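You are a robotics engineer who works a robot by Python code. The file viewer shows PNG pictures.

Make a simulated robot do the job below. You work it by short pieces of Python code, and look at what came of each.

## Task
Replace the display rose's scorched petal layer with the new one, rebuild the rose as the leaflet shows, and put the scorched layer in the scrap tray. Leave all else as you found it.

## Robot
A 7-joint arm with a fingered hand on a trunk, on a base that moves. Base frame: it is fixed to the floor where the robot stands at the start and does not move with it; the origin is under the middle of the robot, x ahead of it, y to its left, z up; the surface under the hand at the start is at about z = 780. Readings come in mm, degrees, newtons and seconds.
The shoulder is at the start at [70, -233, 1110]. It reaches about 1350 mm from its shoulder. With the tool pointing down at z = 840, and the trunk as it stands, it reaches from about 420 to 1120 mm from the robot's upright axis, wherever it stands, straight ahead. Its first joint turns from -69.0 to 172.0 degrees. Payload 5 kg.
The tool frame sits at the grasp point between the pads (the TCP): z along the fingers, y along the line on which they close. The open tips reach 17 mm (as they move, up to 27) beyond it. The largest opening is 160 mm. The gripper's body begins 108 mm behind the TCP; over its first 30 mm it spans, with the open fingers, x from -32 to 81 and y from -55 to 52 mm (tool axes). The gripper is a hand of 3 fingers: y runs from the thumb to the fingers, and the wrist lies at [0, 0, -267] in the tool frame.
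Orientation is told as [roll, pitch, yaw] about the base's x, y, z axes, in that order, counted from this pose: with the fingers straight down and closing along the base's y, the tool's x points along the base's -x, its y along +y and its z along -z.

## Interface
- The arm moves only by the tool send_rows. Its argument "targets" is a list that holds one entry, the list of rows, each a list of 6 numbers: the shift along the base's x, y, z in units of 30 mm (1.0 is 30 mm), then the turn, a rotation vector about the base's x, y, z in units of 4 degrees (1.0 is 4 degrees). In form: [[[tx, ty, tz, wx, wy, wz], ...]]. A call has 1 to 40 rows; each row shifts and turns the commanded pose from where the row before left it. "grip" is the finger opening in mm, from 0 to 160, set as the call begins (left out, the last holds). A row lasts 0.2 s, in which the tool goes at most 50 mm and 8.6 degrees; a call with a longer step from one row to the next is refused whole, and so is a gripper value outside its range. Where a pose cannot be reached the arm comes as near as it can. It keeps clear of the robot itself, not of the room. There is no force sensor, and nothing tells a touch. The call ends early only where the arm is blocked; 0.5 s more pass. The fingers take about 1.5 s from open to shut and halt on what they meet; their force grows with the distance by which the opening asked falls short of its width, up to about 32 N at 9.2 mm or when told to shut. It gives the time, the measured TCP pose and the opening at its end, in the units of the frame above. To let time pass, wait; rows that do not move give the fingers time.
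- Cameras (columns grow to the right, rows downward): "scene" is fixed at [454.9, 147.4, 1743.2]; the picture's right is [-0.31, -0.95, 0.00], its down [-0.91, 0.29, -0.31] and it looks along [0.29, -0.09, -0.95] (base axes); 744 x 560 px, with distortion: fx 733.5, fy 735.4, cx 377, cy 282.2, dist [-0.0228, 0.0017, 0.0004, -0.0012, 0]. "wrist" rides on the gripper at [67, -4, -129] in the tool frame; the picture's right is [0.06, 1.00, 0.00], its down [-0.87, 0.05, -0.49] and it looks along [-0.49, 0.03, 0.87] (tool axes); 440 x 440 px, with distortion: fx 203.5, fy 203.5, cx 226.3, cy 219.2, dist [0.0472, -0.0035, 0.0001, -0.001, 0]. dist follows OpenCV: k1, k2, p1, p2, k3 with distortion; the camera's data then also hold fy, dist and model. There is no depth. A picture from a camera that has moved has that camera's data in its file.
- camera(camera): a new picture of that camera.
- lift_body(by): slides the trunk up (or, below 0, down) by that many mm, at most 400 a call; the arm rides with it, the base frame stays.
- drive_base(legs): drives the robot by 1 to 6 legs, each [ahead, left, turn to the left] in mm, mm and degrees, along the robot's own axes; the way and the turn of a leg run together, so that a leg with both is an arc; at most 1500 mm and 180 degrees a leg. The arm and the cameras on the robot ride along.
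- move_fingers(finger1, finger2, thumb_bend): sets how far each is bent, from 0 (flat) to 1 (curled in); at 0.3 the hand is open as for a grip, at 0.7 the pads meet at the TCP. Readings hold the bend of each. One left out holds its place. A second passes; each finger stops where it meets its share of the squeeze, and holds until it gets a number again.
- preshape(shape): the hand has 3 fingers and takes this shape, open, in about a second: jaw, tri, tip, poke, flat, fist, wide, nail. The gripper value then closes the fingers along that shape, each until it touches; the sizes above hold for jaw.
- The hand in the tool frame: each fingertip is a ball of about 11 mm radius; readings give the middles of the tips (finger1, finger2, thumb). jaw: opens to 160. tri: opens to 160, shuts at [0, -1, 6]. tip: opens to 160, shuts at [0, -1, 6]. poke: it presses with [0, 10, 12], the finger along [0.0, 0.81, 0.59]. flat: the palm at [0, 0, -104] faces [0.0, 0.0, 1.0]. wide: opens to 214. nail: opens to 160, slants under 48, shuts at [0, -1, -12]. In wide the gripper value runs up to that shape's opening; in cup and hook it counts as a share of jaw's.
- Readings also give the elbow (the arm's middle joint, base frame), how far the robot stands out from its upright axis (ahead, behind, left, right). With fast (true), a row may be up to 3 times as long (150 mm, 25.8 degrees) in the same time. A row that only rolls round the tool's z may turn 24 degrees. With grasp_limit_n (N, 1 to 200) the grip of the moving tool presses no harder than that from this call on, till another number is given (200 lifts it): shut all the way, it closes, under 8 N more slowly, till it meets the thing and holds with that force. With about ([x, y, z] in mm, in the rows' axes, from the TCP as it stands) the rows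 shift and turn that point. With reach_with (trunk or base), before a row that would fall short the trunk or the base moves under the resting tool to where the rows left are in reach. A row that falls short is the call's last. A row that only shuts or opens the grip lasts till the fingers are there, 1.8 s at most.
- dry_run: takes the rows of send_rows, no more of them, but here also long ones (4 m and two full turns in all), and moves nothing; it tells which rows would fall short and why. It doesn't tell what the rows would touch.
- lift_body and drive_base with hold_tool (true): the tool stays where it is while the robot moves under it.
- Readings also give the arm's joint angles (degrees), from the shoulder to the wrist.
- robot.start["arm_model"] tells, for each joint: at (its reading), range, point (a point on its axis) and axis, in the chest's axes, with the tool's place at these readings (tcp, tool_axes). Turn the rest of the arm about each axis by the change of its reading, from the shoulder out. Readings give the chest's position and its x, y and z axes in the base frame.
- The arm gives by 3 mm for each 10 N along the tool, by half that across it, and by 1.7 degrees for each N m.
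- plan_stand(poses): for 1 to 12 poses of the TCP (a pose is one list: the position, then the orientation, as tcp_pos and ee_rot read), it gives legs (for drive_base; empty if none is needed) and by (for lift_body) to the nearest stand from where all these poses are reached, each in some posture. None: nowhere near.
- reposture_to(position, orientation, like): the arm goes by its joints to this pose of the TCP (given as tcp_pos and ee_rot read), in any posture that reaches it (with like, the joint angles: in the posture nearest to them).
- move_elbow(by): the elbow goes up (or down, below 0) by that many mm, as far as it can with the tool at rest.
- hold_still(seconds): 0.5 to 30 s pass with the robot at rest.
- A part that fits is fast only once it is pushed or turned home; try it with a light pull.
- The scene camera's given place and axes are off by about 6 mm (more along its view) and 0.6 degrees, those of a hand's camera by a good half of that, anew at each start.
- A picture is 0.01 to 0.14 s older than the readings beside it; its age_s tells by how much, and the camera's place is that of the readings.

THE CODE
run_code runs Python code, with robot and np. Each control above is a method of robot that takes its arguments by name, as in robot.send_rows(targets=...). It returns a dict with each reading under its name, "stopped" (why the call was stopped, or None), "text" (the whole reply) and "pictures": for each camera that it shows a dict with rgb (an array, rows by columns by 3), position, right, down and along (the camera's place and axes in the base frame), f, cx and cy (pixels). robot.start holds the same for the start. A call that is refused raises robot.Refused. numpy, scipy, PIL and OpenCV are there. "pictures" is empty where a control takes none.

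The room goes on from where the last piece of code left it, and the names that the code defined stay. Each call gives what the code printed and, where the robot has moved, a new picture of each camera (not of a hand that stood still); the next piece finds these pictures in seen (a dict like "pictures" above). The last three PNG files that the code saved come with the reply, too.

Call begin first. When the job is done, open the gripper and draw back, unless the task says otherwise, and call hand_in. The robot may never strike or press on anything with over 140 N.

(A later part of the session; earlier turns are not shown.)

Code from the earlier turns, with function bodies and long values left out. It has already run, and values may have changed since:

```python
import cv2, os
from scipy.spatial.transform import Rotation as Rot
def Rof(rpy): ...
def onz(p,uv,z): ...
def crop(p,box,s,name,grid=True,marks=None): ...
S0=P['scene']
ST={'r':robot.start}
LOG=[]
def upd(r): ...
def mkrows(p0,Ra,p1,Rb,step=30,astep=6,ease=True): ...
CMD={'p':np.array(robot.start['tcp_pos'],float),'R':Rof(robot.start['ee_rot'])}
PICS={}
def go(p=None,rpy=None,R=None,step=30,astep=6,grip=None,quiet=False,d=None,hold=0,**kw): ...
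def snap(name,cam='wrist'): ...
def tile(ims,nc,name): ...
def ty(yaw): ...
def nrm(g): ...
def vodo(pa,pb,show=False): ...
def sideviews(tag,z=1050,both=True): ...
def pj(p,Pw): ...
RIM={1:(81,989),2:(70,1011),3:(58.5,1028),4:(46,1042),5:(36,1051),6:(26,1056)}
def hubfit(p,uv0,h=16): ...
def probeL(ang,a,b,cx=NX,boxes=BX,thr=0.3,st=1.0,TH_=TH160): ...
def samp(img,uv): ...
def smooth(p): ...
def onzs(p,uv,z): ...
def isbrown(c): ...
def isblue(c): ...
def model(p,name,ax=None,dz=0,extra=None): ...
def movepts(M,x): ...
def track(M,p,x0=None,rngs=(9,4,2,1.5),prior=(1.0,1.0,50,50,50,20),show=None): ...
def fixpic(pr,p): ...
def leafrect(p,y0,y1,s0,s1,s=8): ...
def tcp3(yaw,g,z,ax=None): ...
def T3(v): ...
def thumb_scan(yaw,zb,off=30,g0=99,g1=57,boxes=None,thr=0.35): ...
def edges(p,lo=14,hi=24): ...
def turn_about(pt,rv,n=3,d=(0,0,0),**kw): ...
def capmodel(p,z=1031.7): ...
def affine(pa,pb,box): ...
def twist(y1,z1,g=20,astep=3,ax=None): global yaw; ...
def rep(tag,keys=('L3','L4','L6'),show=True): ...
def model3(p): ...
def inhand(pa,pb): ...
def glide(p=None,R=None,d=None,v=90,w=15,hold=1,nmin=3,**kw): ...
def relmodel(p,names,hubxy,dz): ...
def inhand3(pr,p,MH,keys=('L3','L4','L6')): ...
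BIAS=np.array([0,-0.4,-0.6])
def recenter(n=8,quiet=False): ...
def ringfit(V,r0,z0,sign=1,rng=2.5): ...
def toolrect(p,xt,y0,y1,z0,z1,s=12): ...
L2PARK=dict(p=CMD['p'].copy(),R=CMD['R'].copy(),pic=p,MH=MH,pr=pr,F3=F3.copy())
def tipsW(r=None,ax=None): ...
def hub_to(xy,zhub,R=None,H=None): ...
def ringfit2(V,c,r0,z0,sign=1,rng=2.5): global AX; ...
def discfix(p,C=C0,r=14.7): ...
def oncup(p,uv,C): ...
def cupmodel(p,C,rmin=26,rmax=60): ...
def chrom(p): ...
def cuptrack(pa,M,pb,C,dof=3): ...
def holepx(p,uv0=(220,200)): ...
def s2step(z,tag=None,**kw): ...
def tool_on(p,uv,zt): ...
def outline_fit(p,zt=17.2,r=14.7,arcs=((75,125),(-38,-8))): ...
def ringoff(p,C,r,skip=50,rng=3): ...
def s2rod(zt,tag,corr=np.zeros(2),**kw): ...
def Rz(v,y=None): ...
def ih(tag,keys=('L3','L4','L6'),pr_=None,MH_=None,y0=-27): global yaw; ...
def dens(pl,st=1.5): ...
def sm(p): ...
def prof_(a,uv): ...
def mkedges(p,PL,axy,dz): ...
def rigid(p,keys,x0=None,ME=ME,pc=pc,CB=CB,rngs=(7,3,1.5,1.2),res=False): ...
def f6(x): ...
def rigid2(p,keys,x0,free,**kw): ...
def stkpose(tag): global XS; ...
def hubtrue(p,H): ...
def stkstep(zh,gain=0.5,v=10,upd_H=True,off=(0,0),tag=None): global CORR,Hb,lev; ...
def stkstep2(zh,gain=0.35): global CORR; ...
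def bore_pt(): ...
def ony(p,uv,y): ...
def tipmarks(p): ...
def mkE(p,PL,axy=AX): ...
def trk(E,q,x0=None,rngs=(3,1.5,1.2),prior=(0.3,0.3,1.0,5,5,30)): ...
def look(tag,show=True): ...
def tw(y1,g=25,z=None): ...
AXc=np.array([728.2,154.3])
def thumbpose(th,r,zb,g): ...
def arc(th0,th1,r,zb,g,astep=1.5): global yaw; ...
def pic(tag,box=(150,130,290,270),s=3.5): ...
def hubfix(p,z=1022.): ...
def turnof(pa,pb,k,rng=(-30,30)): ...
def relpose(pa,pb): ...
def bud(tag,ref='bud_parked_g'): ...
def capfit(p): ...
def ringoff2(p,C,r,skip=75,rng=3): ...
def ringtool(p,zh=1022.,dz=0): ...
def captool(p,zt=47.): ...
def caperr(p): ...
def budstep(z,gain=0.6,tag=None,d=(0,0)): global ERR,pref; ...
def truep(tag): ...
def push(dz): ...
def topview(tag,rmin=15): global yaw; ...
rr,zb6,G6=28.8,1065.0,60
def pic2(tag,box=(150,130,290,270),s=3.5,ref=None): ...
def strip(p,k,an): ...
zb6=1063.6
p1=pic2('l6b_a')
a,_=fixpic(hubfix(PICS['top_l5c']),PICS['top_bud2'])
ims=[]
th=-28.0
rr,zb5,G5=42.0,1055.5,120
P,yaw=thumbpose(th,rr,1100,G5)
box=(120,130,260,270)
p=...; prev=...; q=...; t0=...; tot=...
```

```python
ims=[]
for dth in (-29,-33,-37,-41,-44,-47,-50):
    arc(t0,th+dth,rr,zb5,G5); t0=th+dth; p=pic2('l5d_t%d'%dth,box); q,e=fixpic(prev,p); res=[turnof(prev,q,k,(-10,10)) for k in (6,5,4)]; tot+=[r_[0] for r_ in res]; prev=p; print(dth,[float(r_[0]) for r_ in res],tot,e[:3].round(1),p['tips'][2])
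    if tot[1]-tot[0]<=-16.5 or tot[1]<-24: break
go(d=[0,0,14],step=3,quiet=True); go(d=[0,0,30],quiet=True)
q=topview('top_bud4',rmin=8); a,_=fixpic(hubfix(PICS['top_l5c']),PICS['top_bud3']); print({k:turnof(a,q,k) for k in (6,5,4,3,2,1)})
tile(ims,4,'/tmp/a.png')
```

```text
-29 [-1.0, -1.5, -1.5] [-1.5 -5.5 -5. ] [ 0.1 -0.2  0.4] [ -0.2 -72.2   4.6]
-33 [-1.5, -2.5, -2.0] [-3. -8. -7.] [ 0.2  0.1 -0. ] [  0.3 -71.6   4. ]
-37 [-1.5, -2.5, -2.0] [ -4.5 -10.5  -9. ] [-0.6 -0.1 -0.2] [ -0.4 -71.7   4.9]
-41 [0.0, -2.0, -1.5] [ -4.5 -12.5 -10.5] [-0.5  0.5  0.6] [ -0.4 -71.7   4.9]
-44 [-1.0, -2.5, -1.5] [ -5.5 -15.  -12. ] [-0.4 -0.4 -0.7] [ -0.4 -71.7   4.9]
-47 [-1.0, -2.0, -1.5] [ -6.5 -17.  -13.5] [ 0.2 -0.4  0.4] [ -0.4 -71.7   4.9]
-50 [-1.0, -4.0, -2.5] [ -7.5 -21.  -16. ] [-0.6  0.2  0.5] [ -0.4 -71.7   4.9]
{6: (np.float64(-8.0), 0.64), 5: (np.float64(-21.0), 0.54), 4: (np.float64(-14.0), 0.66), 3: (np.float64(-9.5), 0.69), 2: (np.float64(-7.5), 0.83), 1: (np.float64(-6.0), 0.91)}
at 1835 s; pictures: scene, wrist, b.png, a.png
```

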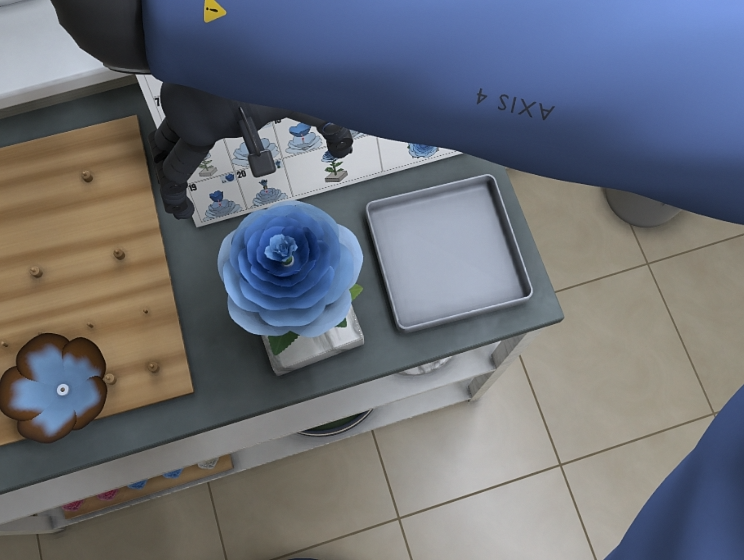

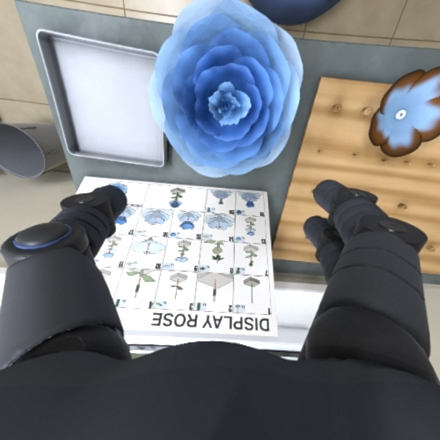

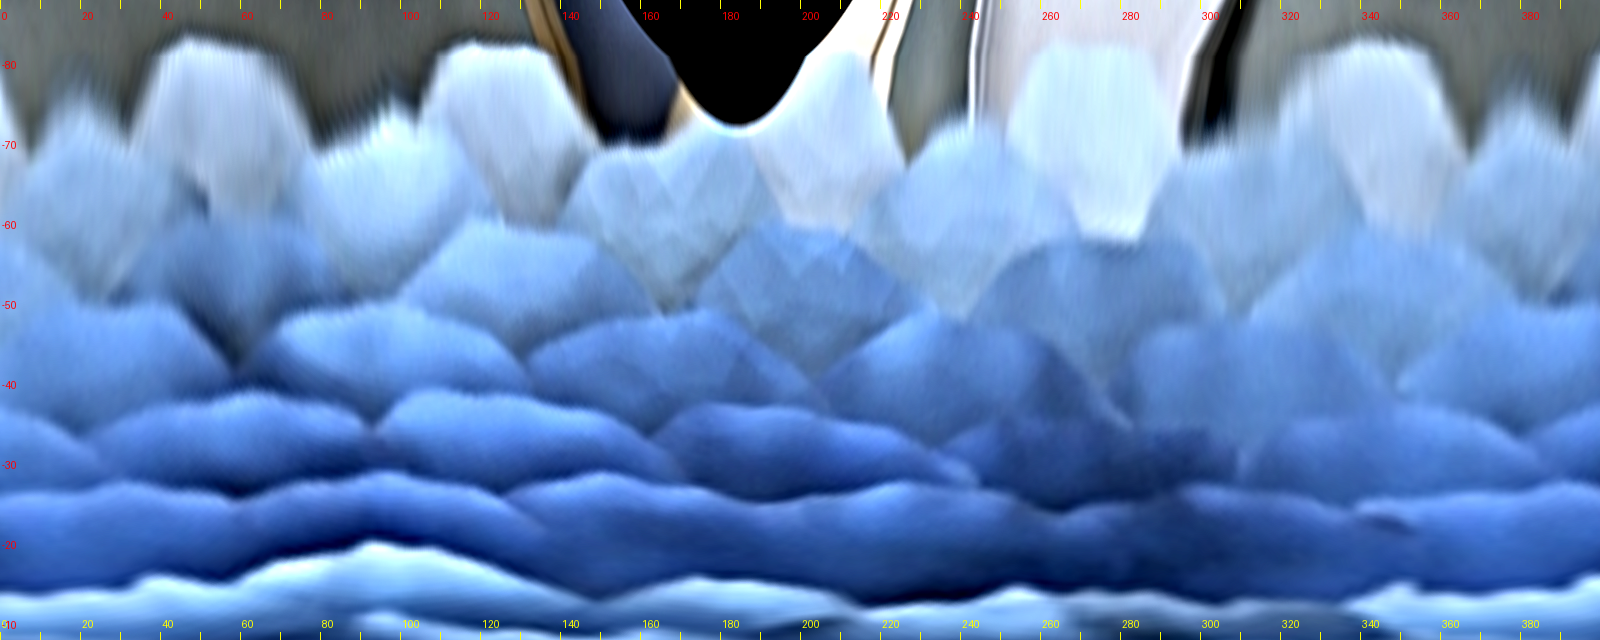

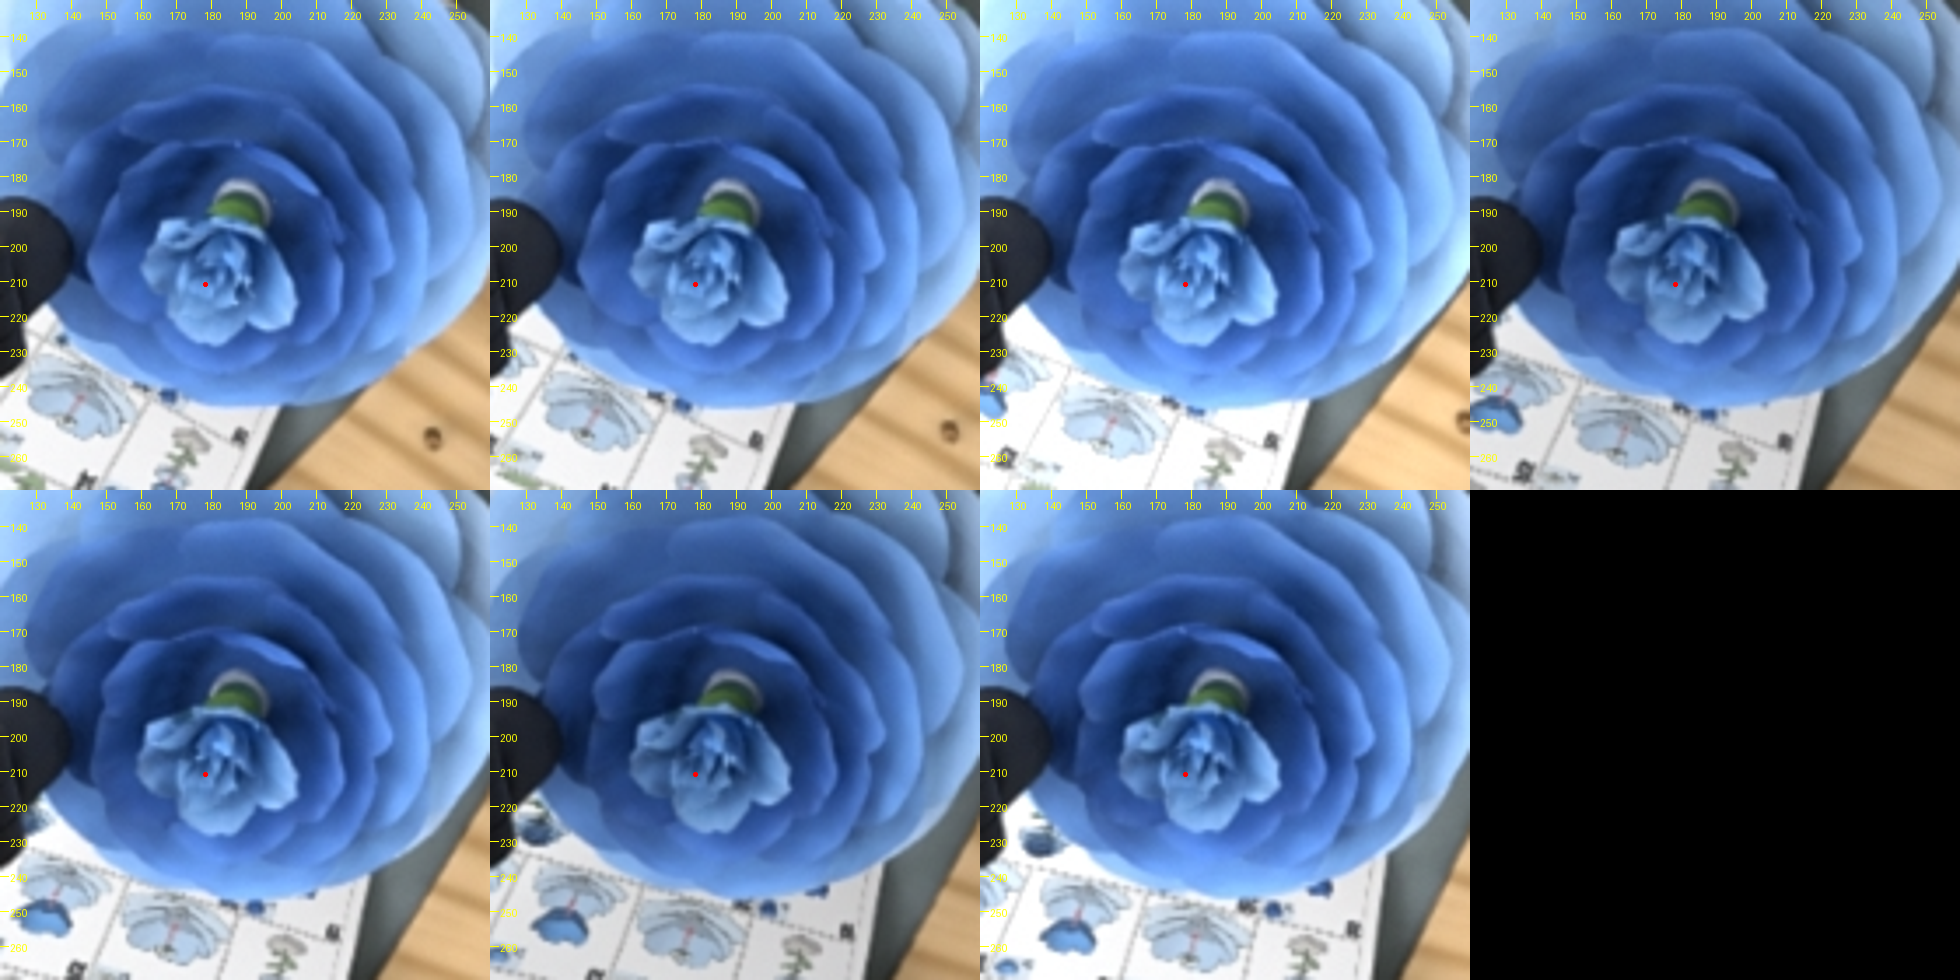

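```python
p=PICS['top_bud4']
crop(p,(20,15,185,185),5,'/tmp/b.png')
cs=np.array([onz(p,np.array(u,float),805) for u in [(36,29),(163,53),(166,167),(68,155)]]); print(cs.round(0),cs.mean(0))
yaw=21; P2=L2PARK['p'].copy(); R2=L2PARK['R']; print(Rot.from_matrix(R2@Rof([0,0,21]).T).as_rotvec(degrees=True))
go([760,300,1135],R=R2,grip=146,quiet=True)
go(P2+[0,0,120],quiet=True)
for dz in (60,52,45,38): go(P2+[0,0,dz],quiet=True,hold=1)
recenter(4); print(LOG[-1][3])
go(P2+[0,0,18],step=6,hold=2); p=snap('l2r_18')
pa=PICS['f3_open']; print(pa['cp'],pa['tcp'],pa['tips'][:,1],L2PARK['pr']['cp'],list(L2PARK['MH'].keys()))
print(relpose(pa,p))
tile([crop(x,(100,80,340,300),3,None) for x in (pa,L2PARK['pr'],p)],3,'/tmp/a.png')
```

```text
[[ 654. -148.  805.]
 [ 664.   45.  805.]
 [ 853.   33.  805.]
 [ 845. -164.  805.]] [753.8 -58.8 805. ]
[ 0.3 -1.2 -0. ]
recentered [-0.2 -1.   0.2] rot err [-0.  -0.1 -0. ]
[-0.  -0.1 -0. ]
t 1842.6 cmd [727.  477.1 851. ] rot [-0.2, -1.4, 21.0] open 147.4 err [-1.   1.1 -0.8] [-0.  -0.1 -0. ]
[727.  477.1 833. ] [727.3 476.6 832.1] [ 82.2  81.5 -83.2] [727.  477.1 847. ] ['L2']
(array([ 0.2, -0.2, 19. ]), array([0.4, 0.2, 0.3]))
at 1843 s; pictures: scene, wrist, b.png
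```

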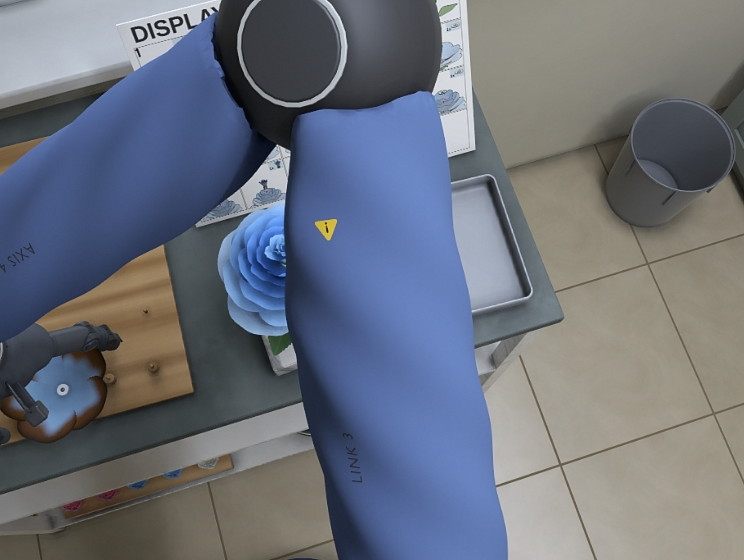

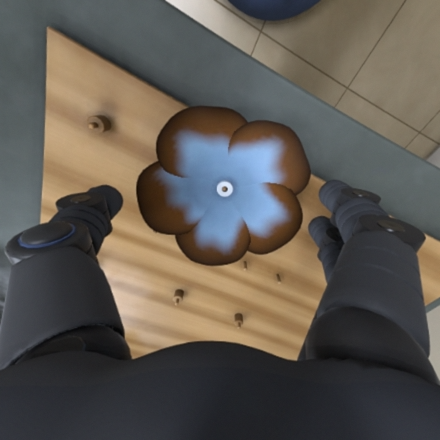

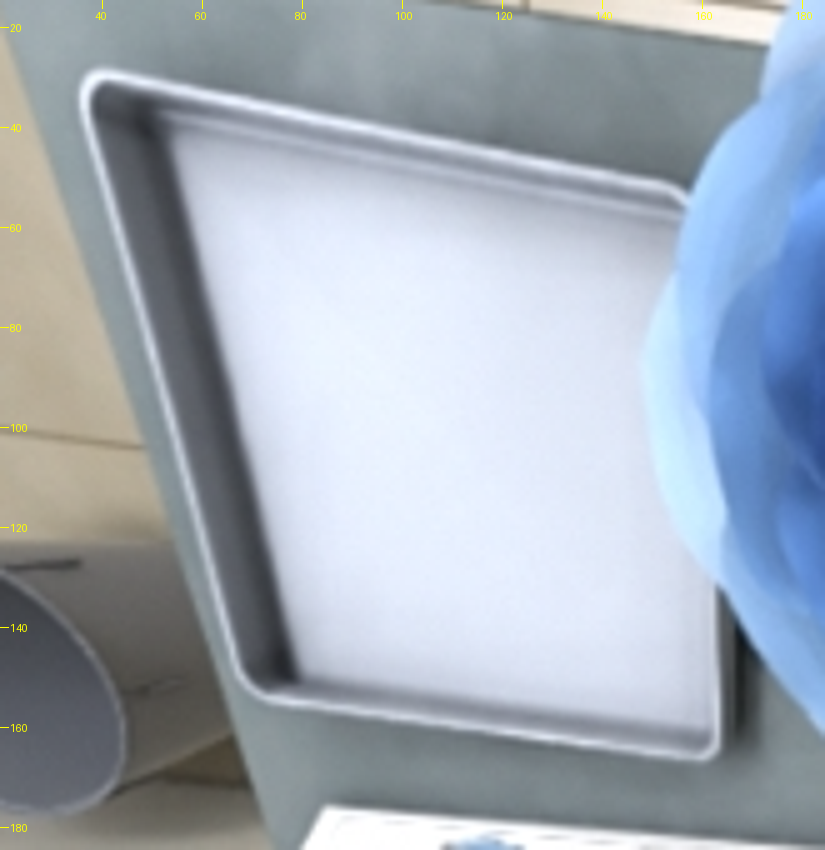

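```python
pa=PICS['f3_open']; prL,ML=L2PARK['pr'],L2PARK['MH']
def ihL(tag):
    p=snap(tag); o=inhand3(prL,p,ML,('L2',))['L2'] if True else 0
    h=hubfit(p,(224,198),h=13)[0]; print(tag,'z %.1f'%CMD['p'][2],'op',ST['r']['opening'],'d',o[:3].round(1),'t',o[3:].round(1),'hub',h.round(1)); return o
print('release pic',inhand3(prL,pa,ML,('L2',))['L2'].round(1))
go(P2+[0,0,0.3],step=4,hold=2,quiet=True); o=ihL('l2r_dn')
if np.linalg.norm(o[:3]-[0,0,0.5])>0.9:
    go(d=Rz(o[:3]-[0,0,0.5])*0.9,hold=2,quiet=True); o=ihL('l2r_dn2')
for g in (138,134,130,126):
    go(grip=g,hold=3,quiet=True,grasp_limit_n=2); o=ihL('l2r_g%d'%g)
go(grip=120,hold=5,quiet=True,grasp_limit_n=2.8); o=ihL('l2r_g120')
for dz in (1.5,2,3,4,8):
    go(d=[0,0,dz],hold=1,quiet=True); o=ihL('l2r_l%.0f'%CMD['p'][2])
```

```text
release pic [-0.8  0.9  1.2  0.1  0.3  0.8]
l2r_dn z 833.3 op 147.4 d [-0.7 -0.9 -0.1] t [-0.2  0.4  0.9] hub [223.7 195.8]
l2r_dn2 z 832.8 op 147.4 d [0.1 0.4 1.2] t [-0.2  0.3  1. ] hub [225.1 197.3]
l2r_g138 z 832.8 op 136.7 d [0.  0.3 1.1] t [-0.2  0.3  1. ] hub [225.  197.1]
l2r_g134 z 832.8 op 134.7 d [0.  0.3 1.1] t [-0.2  0.4  1. ] hub [225.  197.1]
l2r_g130 z 832.8 op 130.4 d [0.  0.2 1.1] t [-0.1  0.3  0.9] hub [224.9 197.1]
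l2r_g126 z 832.8 op 125.4 d [ 0.4 -0.2  1.3] t [0.2 0.1 1. ] hub [224.4 197.7]
l2r_g120 z 832.8 op 122.6 d [ 0.2 -0.5  1.5] t [0.4 1.3 1.2] hub [224.  197.5]
l2r_l834 z 834.3 op 122.6 d [ 0.1 -0.5  1.5] t [0.4 1.6 1.2] hub [224.1 197.4]
l2r_l836 z 836.3 op 122.6 d [ 0.  -0.5  1.5] t [0.4 1.6 1.2] hub [224.1 197.3]
l2r_l839 z 839.3 op 122.6 d [ 0.2 -0.5  1.5] t [0.5 1.3 1.2] hub [224.1 197.5]
l2r_l843 z 843.3 op 122.6 d [ 0.2 -0.5  1.5] t [0.5 1.3 1.2] hub [224.1 197.5]
l2r_l851 z 851.3 op 122.6 d [ 0.2 -0.5  1.5] t [0.4 1.3 1.3] hub [224.  197.5]
at 1855 s; pictures: scene, wrist
```

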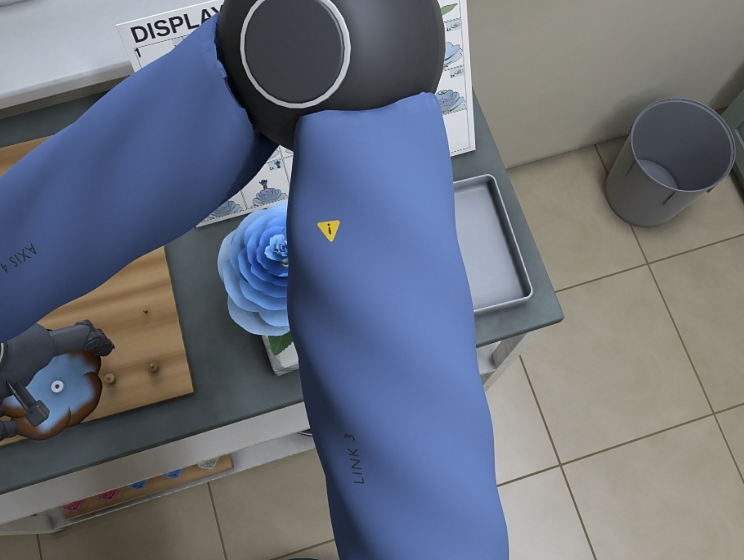

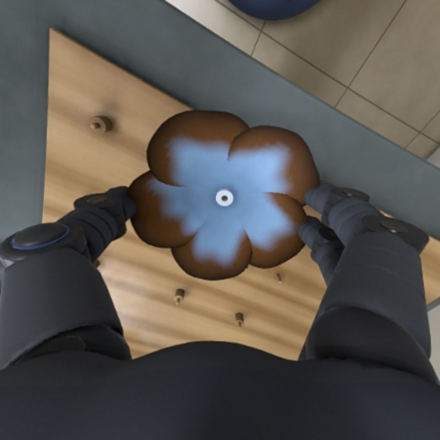

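```python
glide([735,470,1160],v=110); o=ihL('l2r_up')
Rt=Rot.from_euler('z',20,degrees=True).as_matrix()@CMD['R']
TC=np.array([754.,-59.]); PT=np.r_[TC-3.5*ty(41)[:2],1160]
rows=mkrows(CMD['p'],CMD['R'],PT,Rt,100,10)+mkrows(PT,Rt,np.r_[PT[:2],812],Rt,50,10)
print(robot.dry_run(targets=[[list(map(float,x)) for x in rows]])['text'])
```

```text
l2r_up z 1160.0 op 122.6 d [ 0.5 -0.6  1.5] t [0.3 1.3 1.2] hub [223.9 197.4]
would fall short: row 6 (row 6: joint 3, 5 at its end (1 is at the shoulder); short by 13.0 mm and 1.0 degrees; another posture of the arm reaches the last pose; with reach_with the robot looks for a place from which the rows are in reach)
fingertips at the last pose, as now bent (base frame): [[698.0, -17.0, 805.0], [719.0, 4.0, 806.0], [804.0, -116.0, 807.0]]
at 1860 s; pictures: scene, wrist
```

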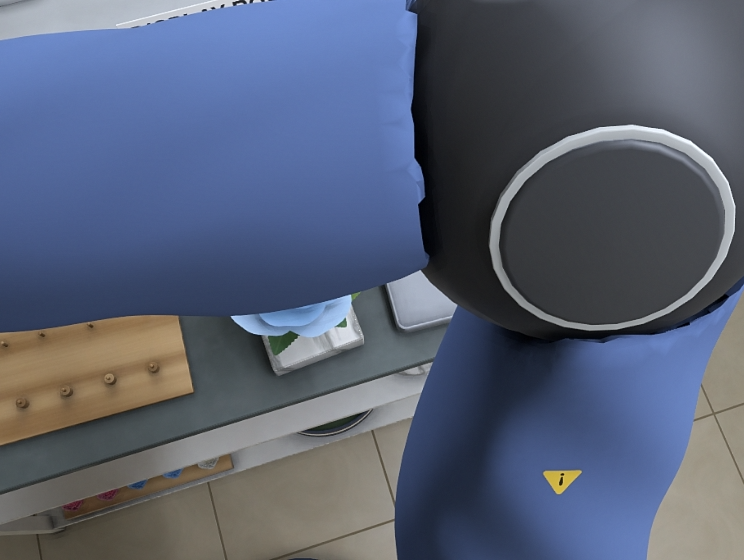

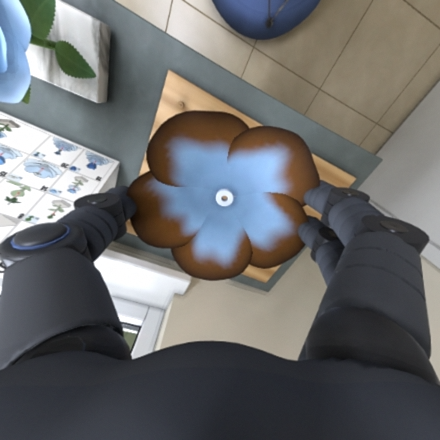

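```python
print(ST['r']['joint angles'],ST['r']['elbow'])
am=robot.start['arm_model']; print([j['range'] for j in am['joints']] if isinstance(am,dict) and 'joints' in am else am)
def tryp(pts):
    rows=[];p0,R0=CMD['p'],CMD['R']
    for P,yw in pts:
        R1=Rot.from_euler('z',yw-21,degrees=True).as_matrix()@CMD['R']; rows+=mkrows(p0,R0,np.array(P,float),R1,80,12); p0,R0=np.array(P,float),R1
    t=robot.dry_run(targets=[[list(map(float,x)) for x in rows]])['text']; print(pts,len(rows),'->',t.split('\n')[0][:260])
tryp([((757,60,1135),41),((757,-62,1100),41),((757,-62,812),41)])
tryp([((800,150,1135),41),((800,-62,1090),41),((757,-62,950),41),((757,-62,812),41)])
tryp([((757,60,1135),-48),((757,-62,1100),-48),((757,-62,812),-48)])
tryp([((900,300,1100),41),((900,0,1100),41),((790,-62,1000),41),((757,-62,900),41),((757,-62,812),41)])
```

```text
[147.0, 13.5, -109.8, 108.1, -65.9, 49.2, 74.5] [534.1, 64.3, 1567.6]
{'at': [139.68, 26.77, -112.55, 102.61, -83.71, 42.58, 69.26], 'range': [[-66.0, 170.0], [-23.0, 147.0], [-147.0, 147.0], [2.0, 144.0], [-84.0, 84.0], [-115.0, 115.0], [-172.0, 172.0]], 'point': [[65.6, -141.9, 1.2], [65.6, -229.8, 1.5], [162.4, -305.3, 116.8], [409.6, -450.5, 388.4], [614.5, -77.3, 379.3], [674.6, -100.3, 310.5], [675.0, -100.5, 255.5]], 'axis': [[0.0, -1.0, 0.0031], [0.765, -0.002, -0.644], [0.575, -0.4484, 0.6844], [-0.5953, 0.3446, 0.7259], [0.6836, -0.2576, 0.6829], [0.3545, 0.9351, -0.0022], [0.0073, -0.0051, -1.0]], 'slides': [False, False, False, False, False, False, False], 'tcp': [676.6, -101.6, 43.7], 'tool_axes': [[-1.0, 0.0004, -0.0073], [0.0004, 1.0, -0.0051], [0.0073, -0.0051, -1.0]]}
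[((757, 60, 1135), 41), ((757, -62, 1100), 41), ((757, -62, 812), 41)] 12 -> every row is in reach
[((800, 150, 1135), 41), ((800, -62, 1090), 41), ((757, -62, 950), 41), ((757, -62, 812), 41)] 12 -> every row is in reach
[((757, 60, 1135), -48), ((757, -62, 1100), -48), ((757, -62, 812), -48)] 12 -> every row is in reach
[((900, 300, 1100), 41), ((900, 0, 1100), 41), ((790, -62, 1000), 41), ((757, -62, 900), 41), ((757, -62, 812), 41)] 15 -> every row is in reach
at 1860 s; pictures: scene, wrist
```

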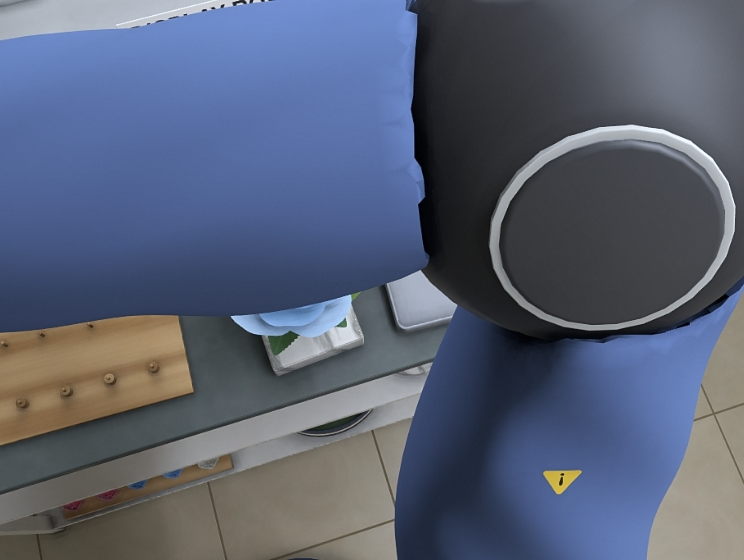

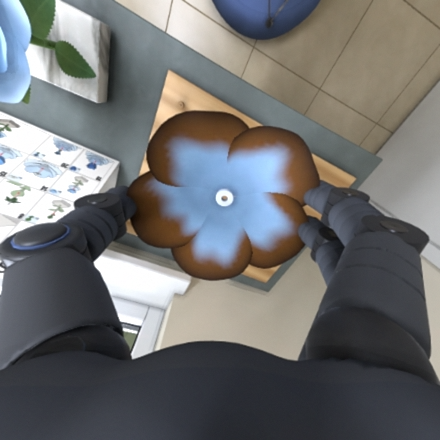

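```python
s0=S0 if isinstance(S0,dict) and 'rgb' in S0 else None
try:
    for z in (850,900,950): print(z,onz(s0,np.array([363.,288.]),z).round(0),onz(s0,np.array([346.,326.]),z).round(0),onz(s0,np.array([275.,350.]),z).round(0))
except Exception as e: print('err',e)
tryp([((800,150,1135),90),((800,-62,1090),131),((757,-56,950),131),((757,-56,812),131)])
glide([800,150,1137],R=Rot.from_euler('z',20,degrees=True).as_matrix()@CMD['R'],v=110); yaw=41
glide([805,-62,1090],v=110); p=snap('tray_over'); print(ST['r']['opening'],hubfit(p,(224,198),h=13)[0],ST['r']['joint angles'])
```

```text
850 [728.  79. 850.] [687. 114. 850.] [685. 207. 850.]
900 [713.  82. 900.] [674. 116. 900.] [672. 204. 900.]
950 [697.  86. 950.] [661. 118. 950.] [659. 200. 950.]
[((800, 150, 1135), 90), ((800, -62, 1090), 131), ((757, -56, 950), 131), ((757, -56, 812), 131)] 14 -> every row is in reach
122.5 [223.9 198. ] [158.5, 47.4, -146.8, 107.9, -78.6, 38.0, 1.2]
at 1869 s; pictures: scene, wrist
```

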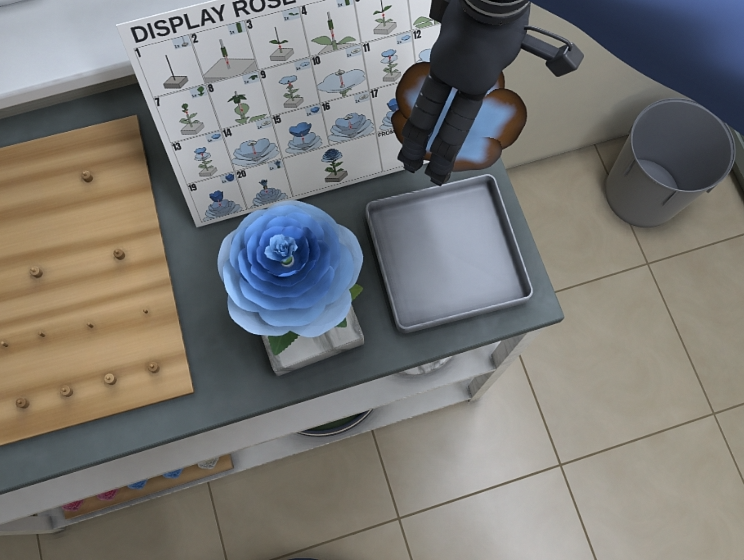

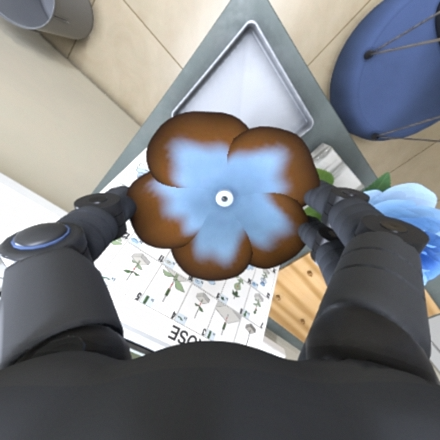

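```python
glide([785,-62,1000],v=90); glide([757,-62,900],v=80)
for z in (890,880,872): go([757,-62,z],quiet=True,hold=1,step=5)
recenter(3); p=snap('tray_872'); ps=snap('tray_sc','scene'); print(ST['r']['joint angles'],ST['r']['opening'])
cs2=np.array([[654,-148],[664,45],[853,33],[845,-164]],float); ed=np.vstack([np.linspace(cs2[i],cs2[(i+1)%4],12) for i in range(4)])
m=pj(p,np.c_[ed,np.full(len(ed),805.)]); crop(p,(0,0,440,360),2.6,'/tmp/a.png',marks=m)
```

```text
recentered [-0.9  2.   0.3] rot err [ 0.5 -0.   0.1]
[141.8, 62.1, -140.5, 121.8, -75.0, 16.6, 10.3] 122.5
at 1876 s; pictures: scene, wrist, a.png
```

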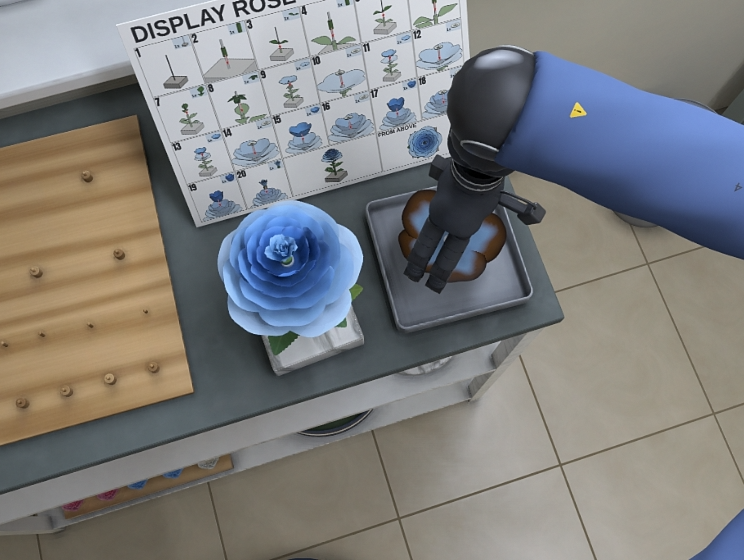

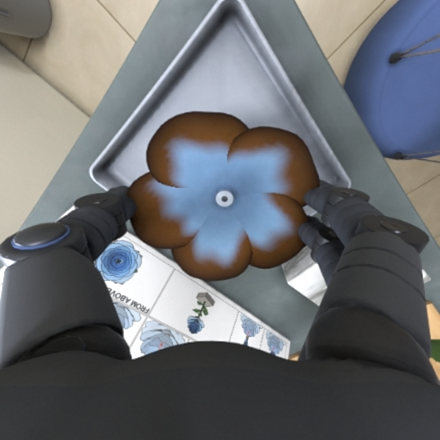

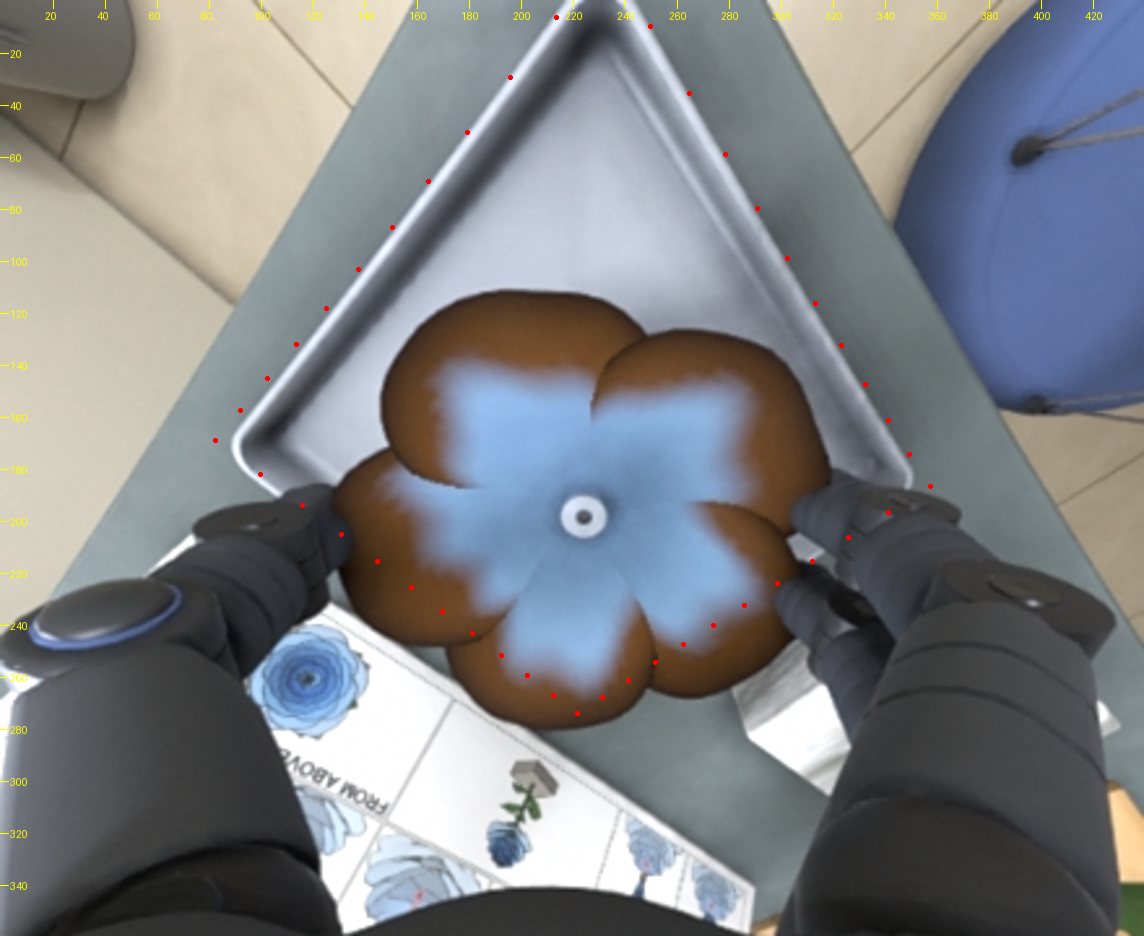

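```python
glide([757,-62,824],v=40,hold=2); prT=snap('tray_ref'); 
CT=CMD['p']+CMD['R']@np.array([0,3.5,23.5]); MT=cupmodel(prT,CT,26,62)
def inT(tag):
    p=snap(tag); q=dict(prT); q['rgb']=p['rgb']; x=cuptrack(prT,MT,q,CT,6); print(tag,'z %.1f'%CMD['p'][2],'op',ST['r']['opening'],x.round(2)); return x
for z in (820,818,816.5,815.3,814.1,813,812,811):
    go([757,-62,z],hold=1,quiet=True); x=inT('tray_%g'%z)
    if x[2]>0.35: break
print('touch' if x[2]>0.35 else 'no touch')
```

```text
tray_820 z 820.0 op 122.5 [-0. -0.  0.  0.  0.  0.]
tray_818 z 818.0 op 122.5 [-0.  -0.   0.  -0.   0.1  0. ]
tray_816.5 z 816.5 op 122.5 [-0. -0.  0. -0.  0. -0.]
tray_815.3 z 815.3 op 122.5 [ 0.1  0.1  0.8 -0.1 -0.5 -0. ]
touch
at 1881 s; pictures: scene, wrist
```

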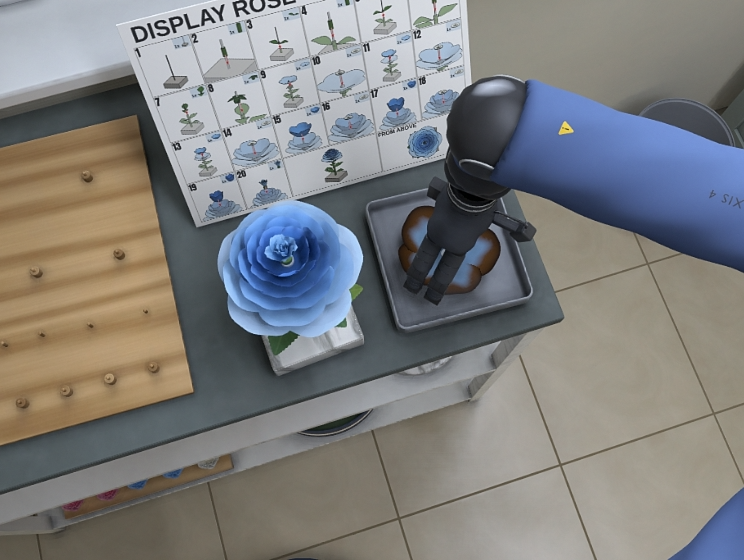

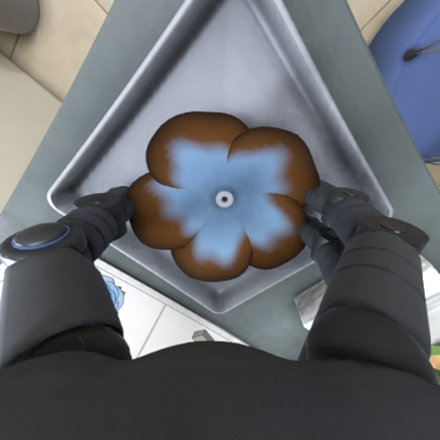

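```python
go(grip=128,hold=3,quiet=True); inT('tray_o128')
go(grip=136,hold=3,quiet=True); inT('tray_o136')
go(grip=150,hold=3,quiet=True,grasp_limit_n=200); inT('tray_o150')
glide(d=[0,0,50],v=40); glide([775,-62,980],v=100); p=snap('tray_done')
```

```text
tray_o128 z 815.3 op 128.2 [-0.9  1.1  1.7  0.1 -1.2 -1.1]
tray_o136 z 815.3 op 136.0 [-0.9  1.1  1.6  0.1 -1.3 -1.1]
tray_o150 z 815.3 op 150.2 [-0.9  1.1  1.6  0.1 -1.2 -1.1]
at 1890 s; pictures: scene, wrist
```

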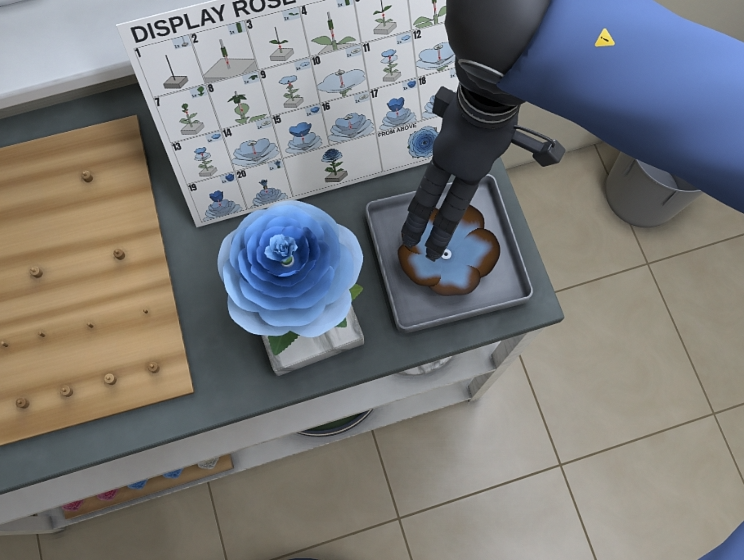

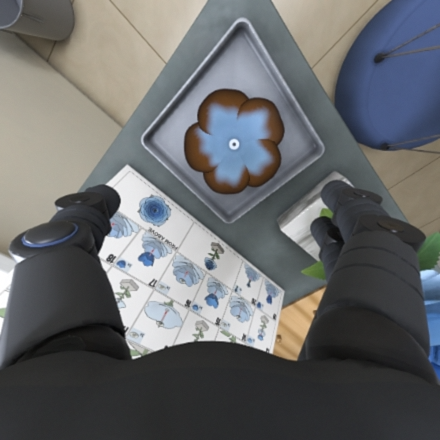

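```python
glide([805,-62,1085],v=110); ps=snap('sc_end','scene')
s0=S0 if 'rgb' in S0 else None
tile([crop(x,(200,180,400,400),4,None) for x in (s0,ps)],2,'/tmp/a.png')
glide([800,150,1135],v=110)
go([760,155,1130],[0,0,20],quiet=True)
sideviews('z',both=False); yaw=0
print(vodo(PICS['v90'],PICS['v90_z'])[0])
tile([crop(PICS[k],(90,20,360,250),3,None) for k in ('v90','v90_z')],2,'/tmp/b.png')
tile([crop(PICS[k],(170,190,280,250),5,None) for k in ('v90','v90_r','v90_z')],3,'/tmp/c.png')
```

```text
[-0.3  0.3 -0.2  0.4  0.2  0.1]
at 1908 s; pictures: scene, wrist, a.png, b.png, c.png
```

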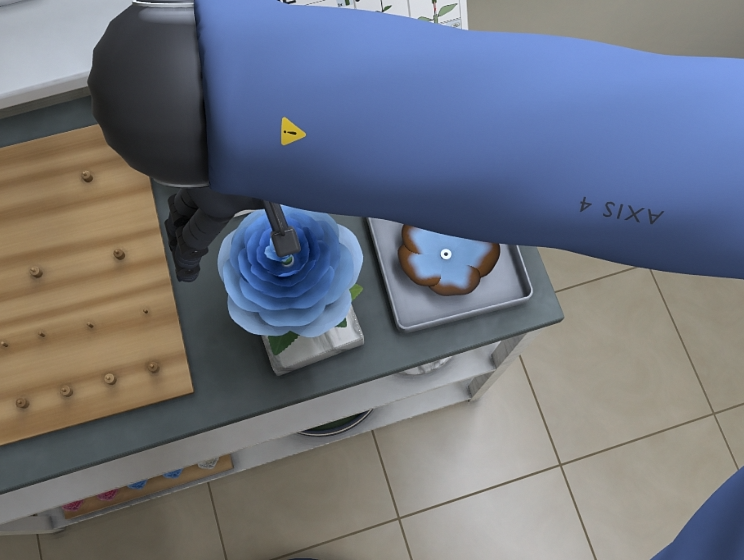

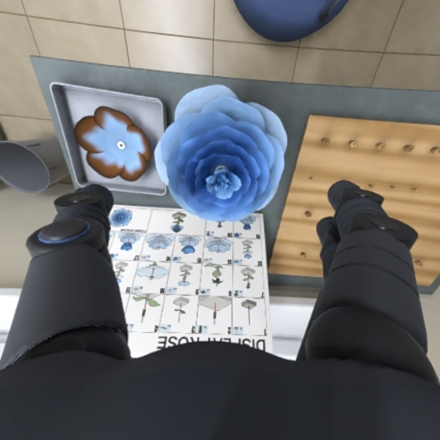

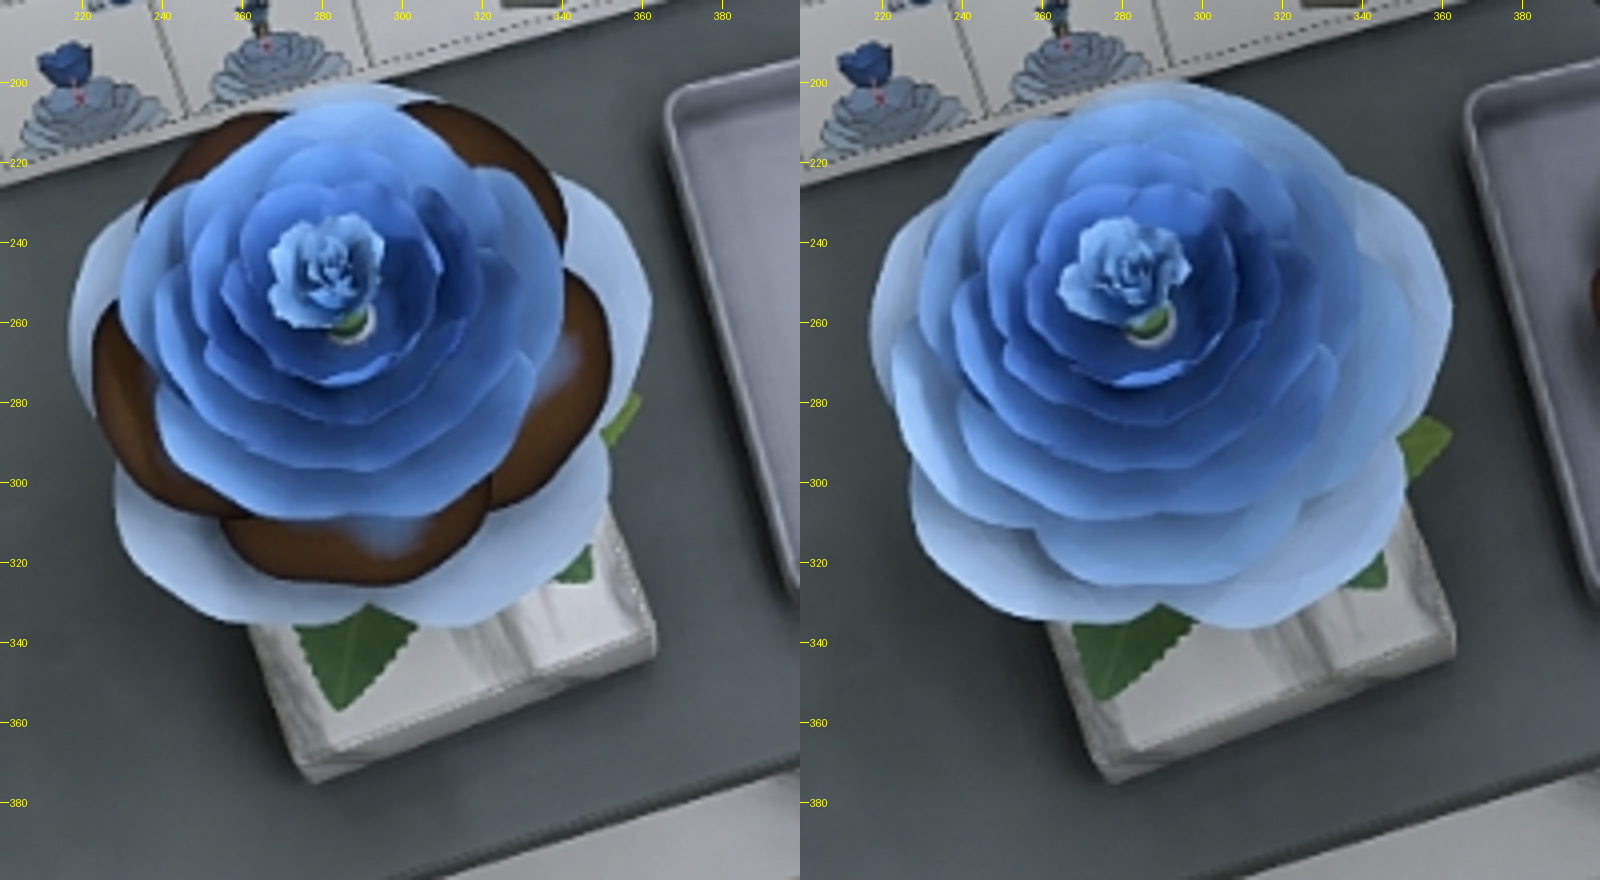

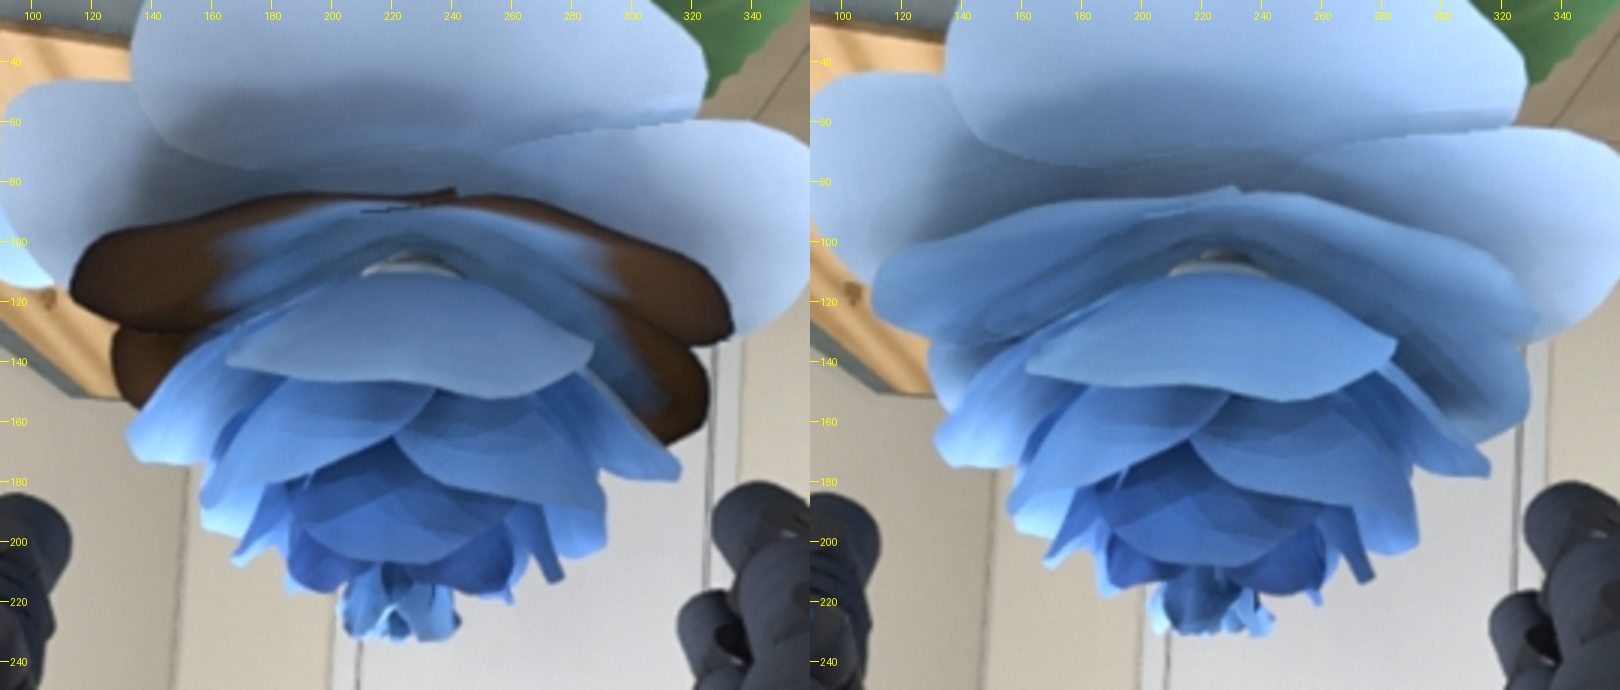

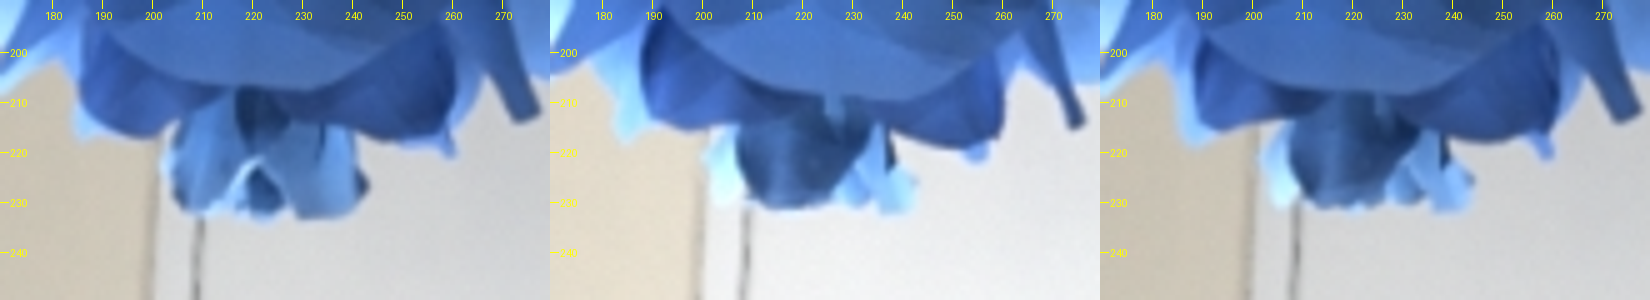

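```python
go([740,155,1135],grip=160,quiet=True,grasp_limit_n=200)
go([700,470,1100],[0,0,0],hold=2)
r=upd(robot.hold_still(seconds=5)); print(r['opening'],r['tcp_pos'])
p=snap('final'); crop(p,(0,0,440,440),2,'/tmp/a.png',grid=False)
```

```text
t 1912.0 cmd [ 700.  470. 1100.] rot [0.0, 0.2, 0.0] open 160.0 err [ 1.2 -1.7 -1.2] [0.  0.2 0. ]
160.0 [700.5, 468.7, 1099.3]
at 1917 s; pictures: scene, wrist, a.png
```

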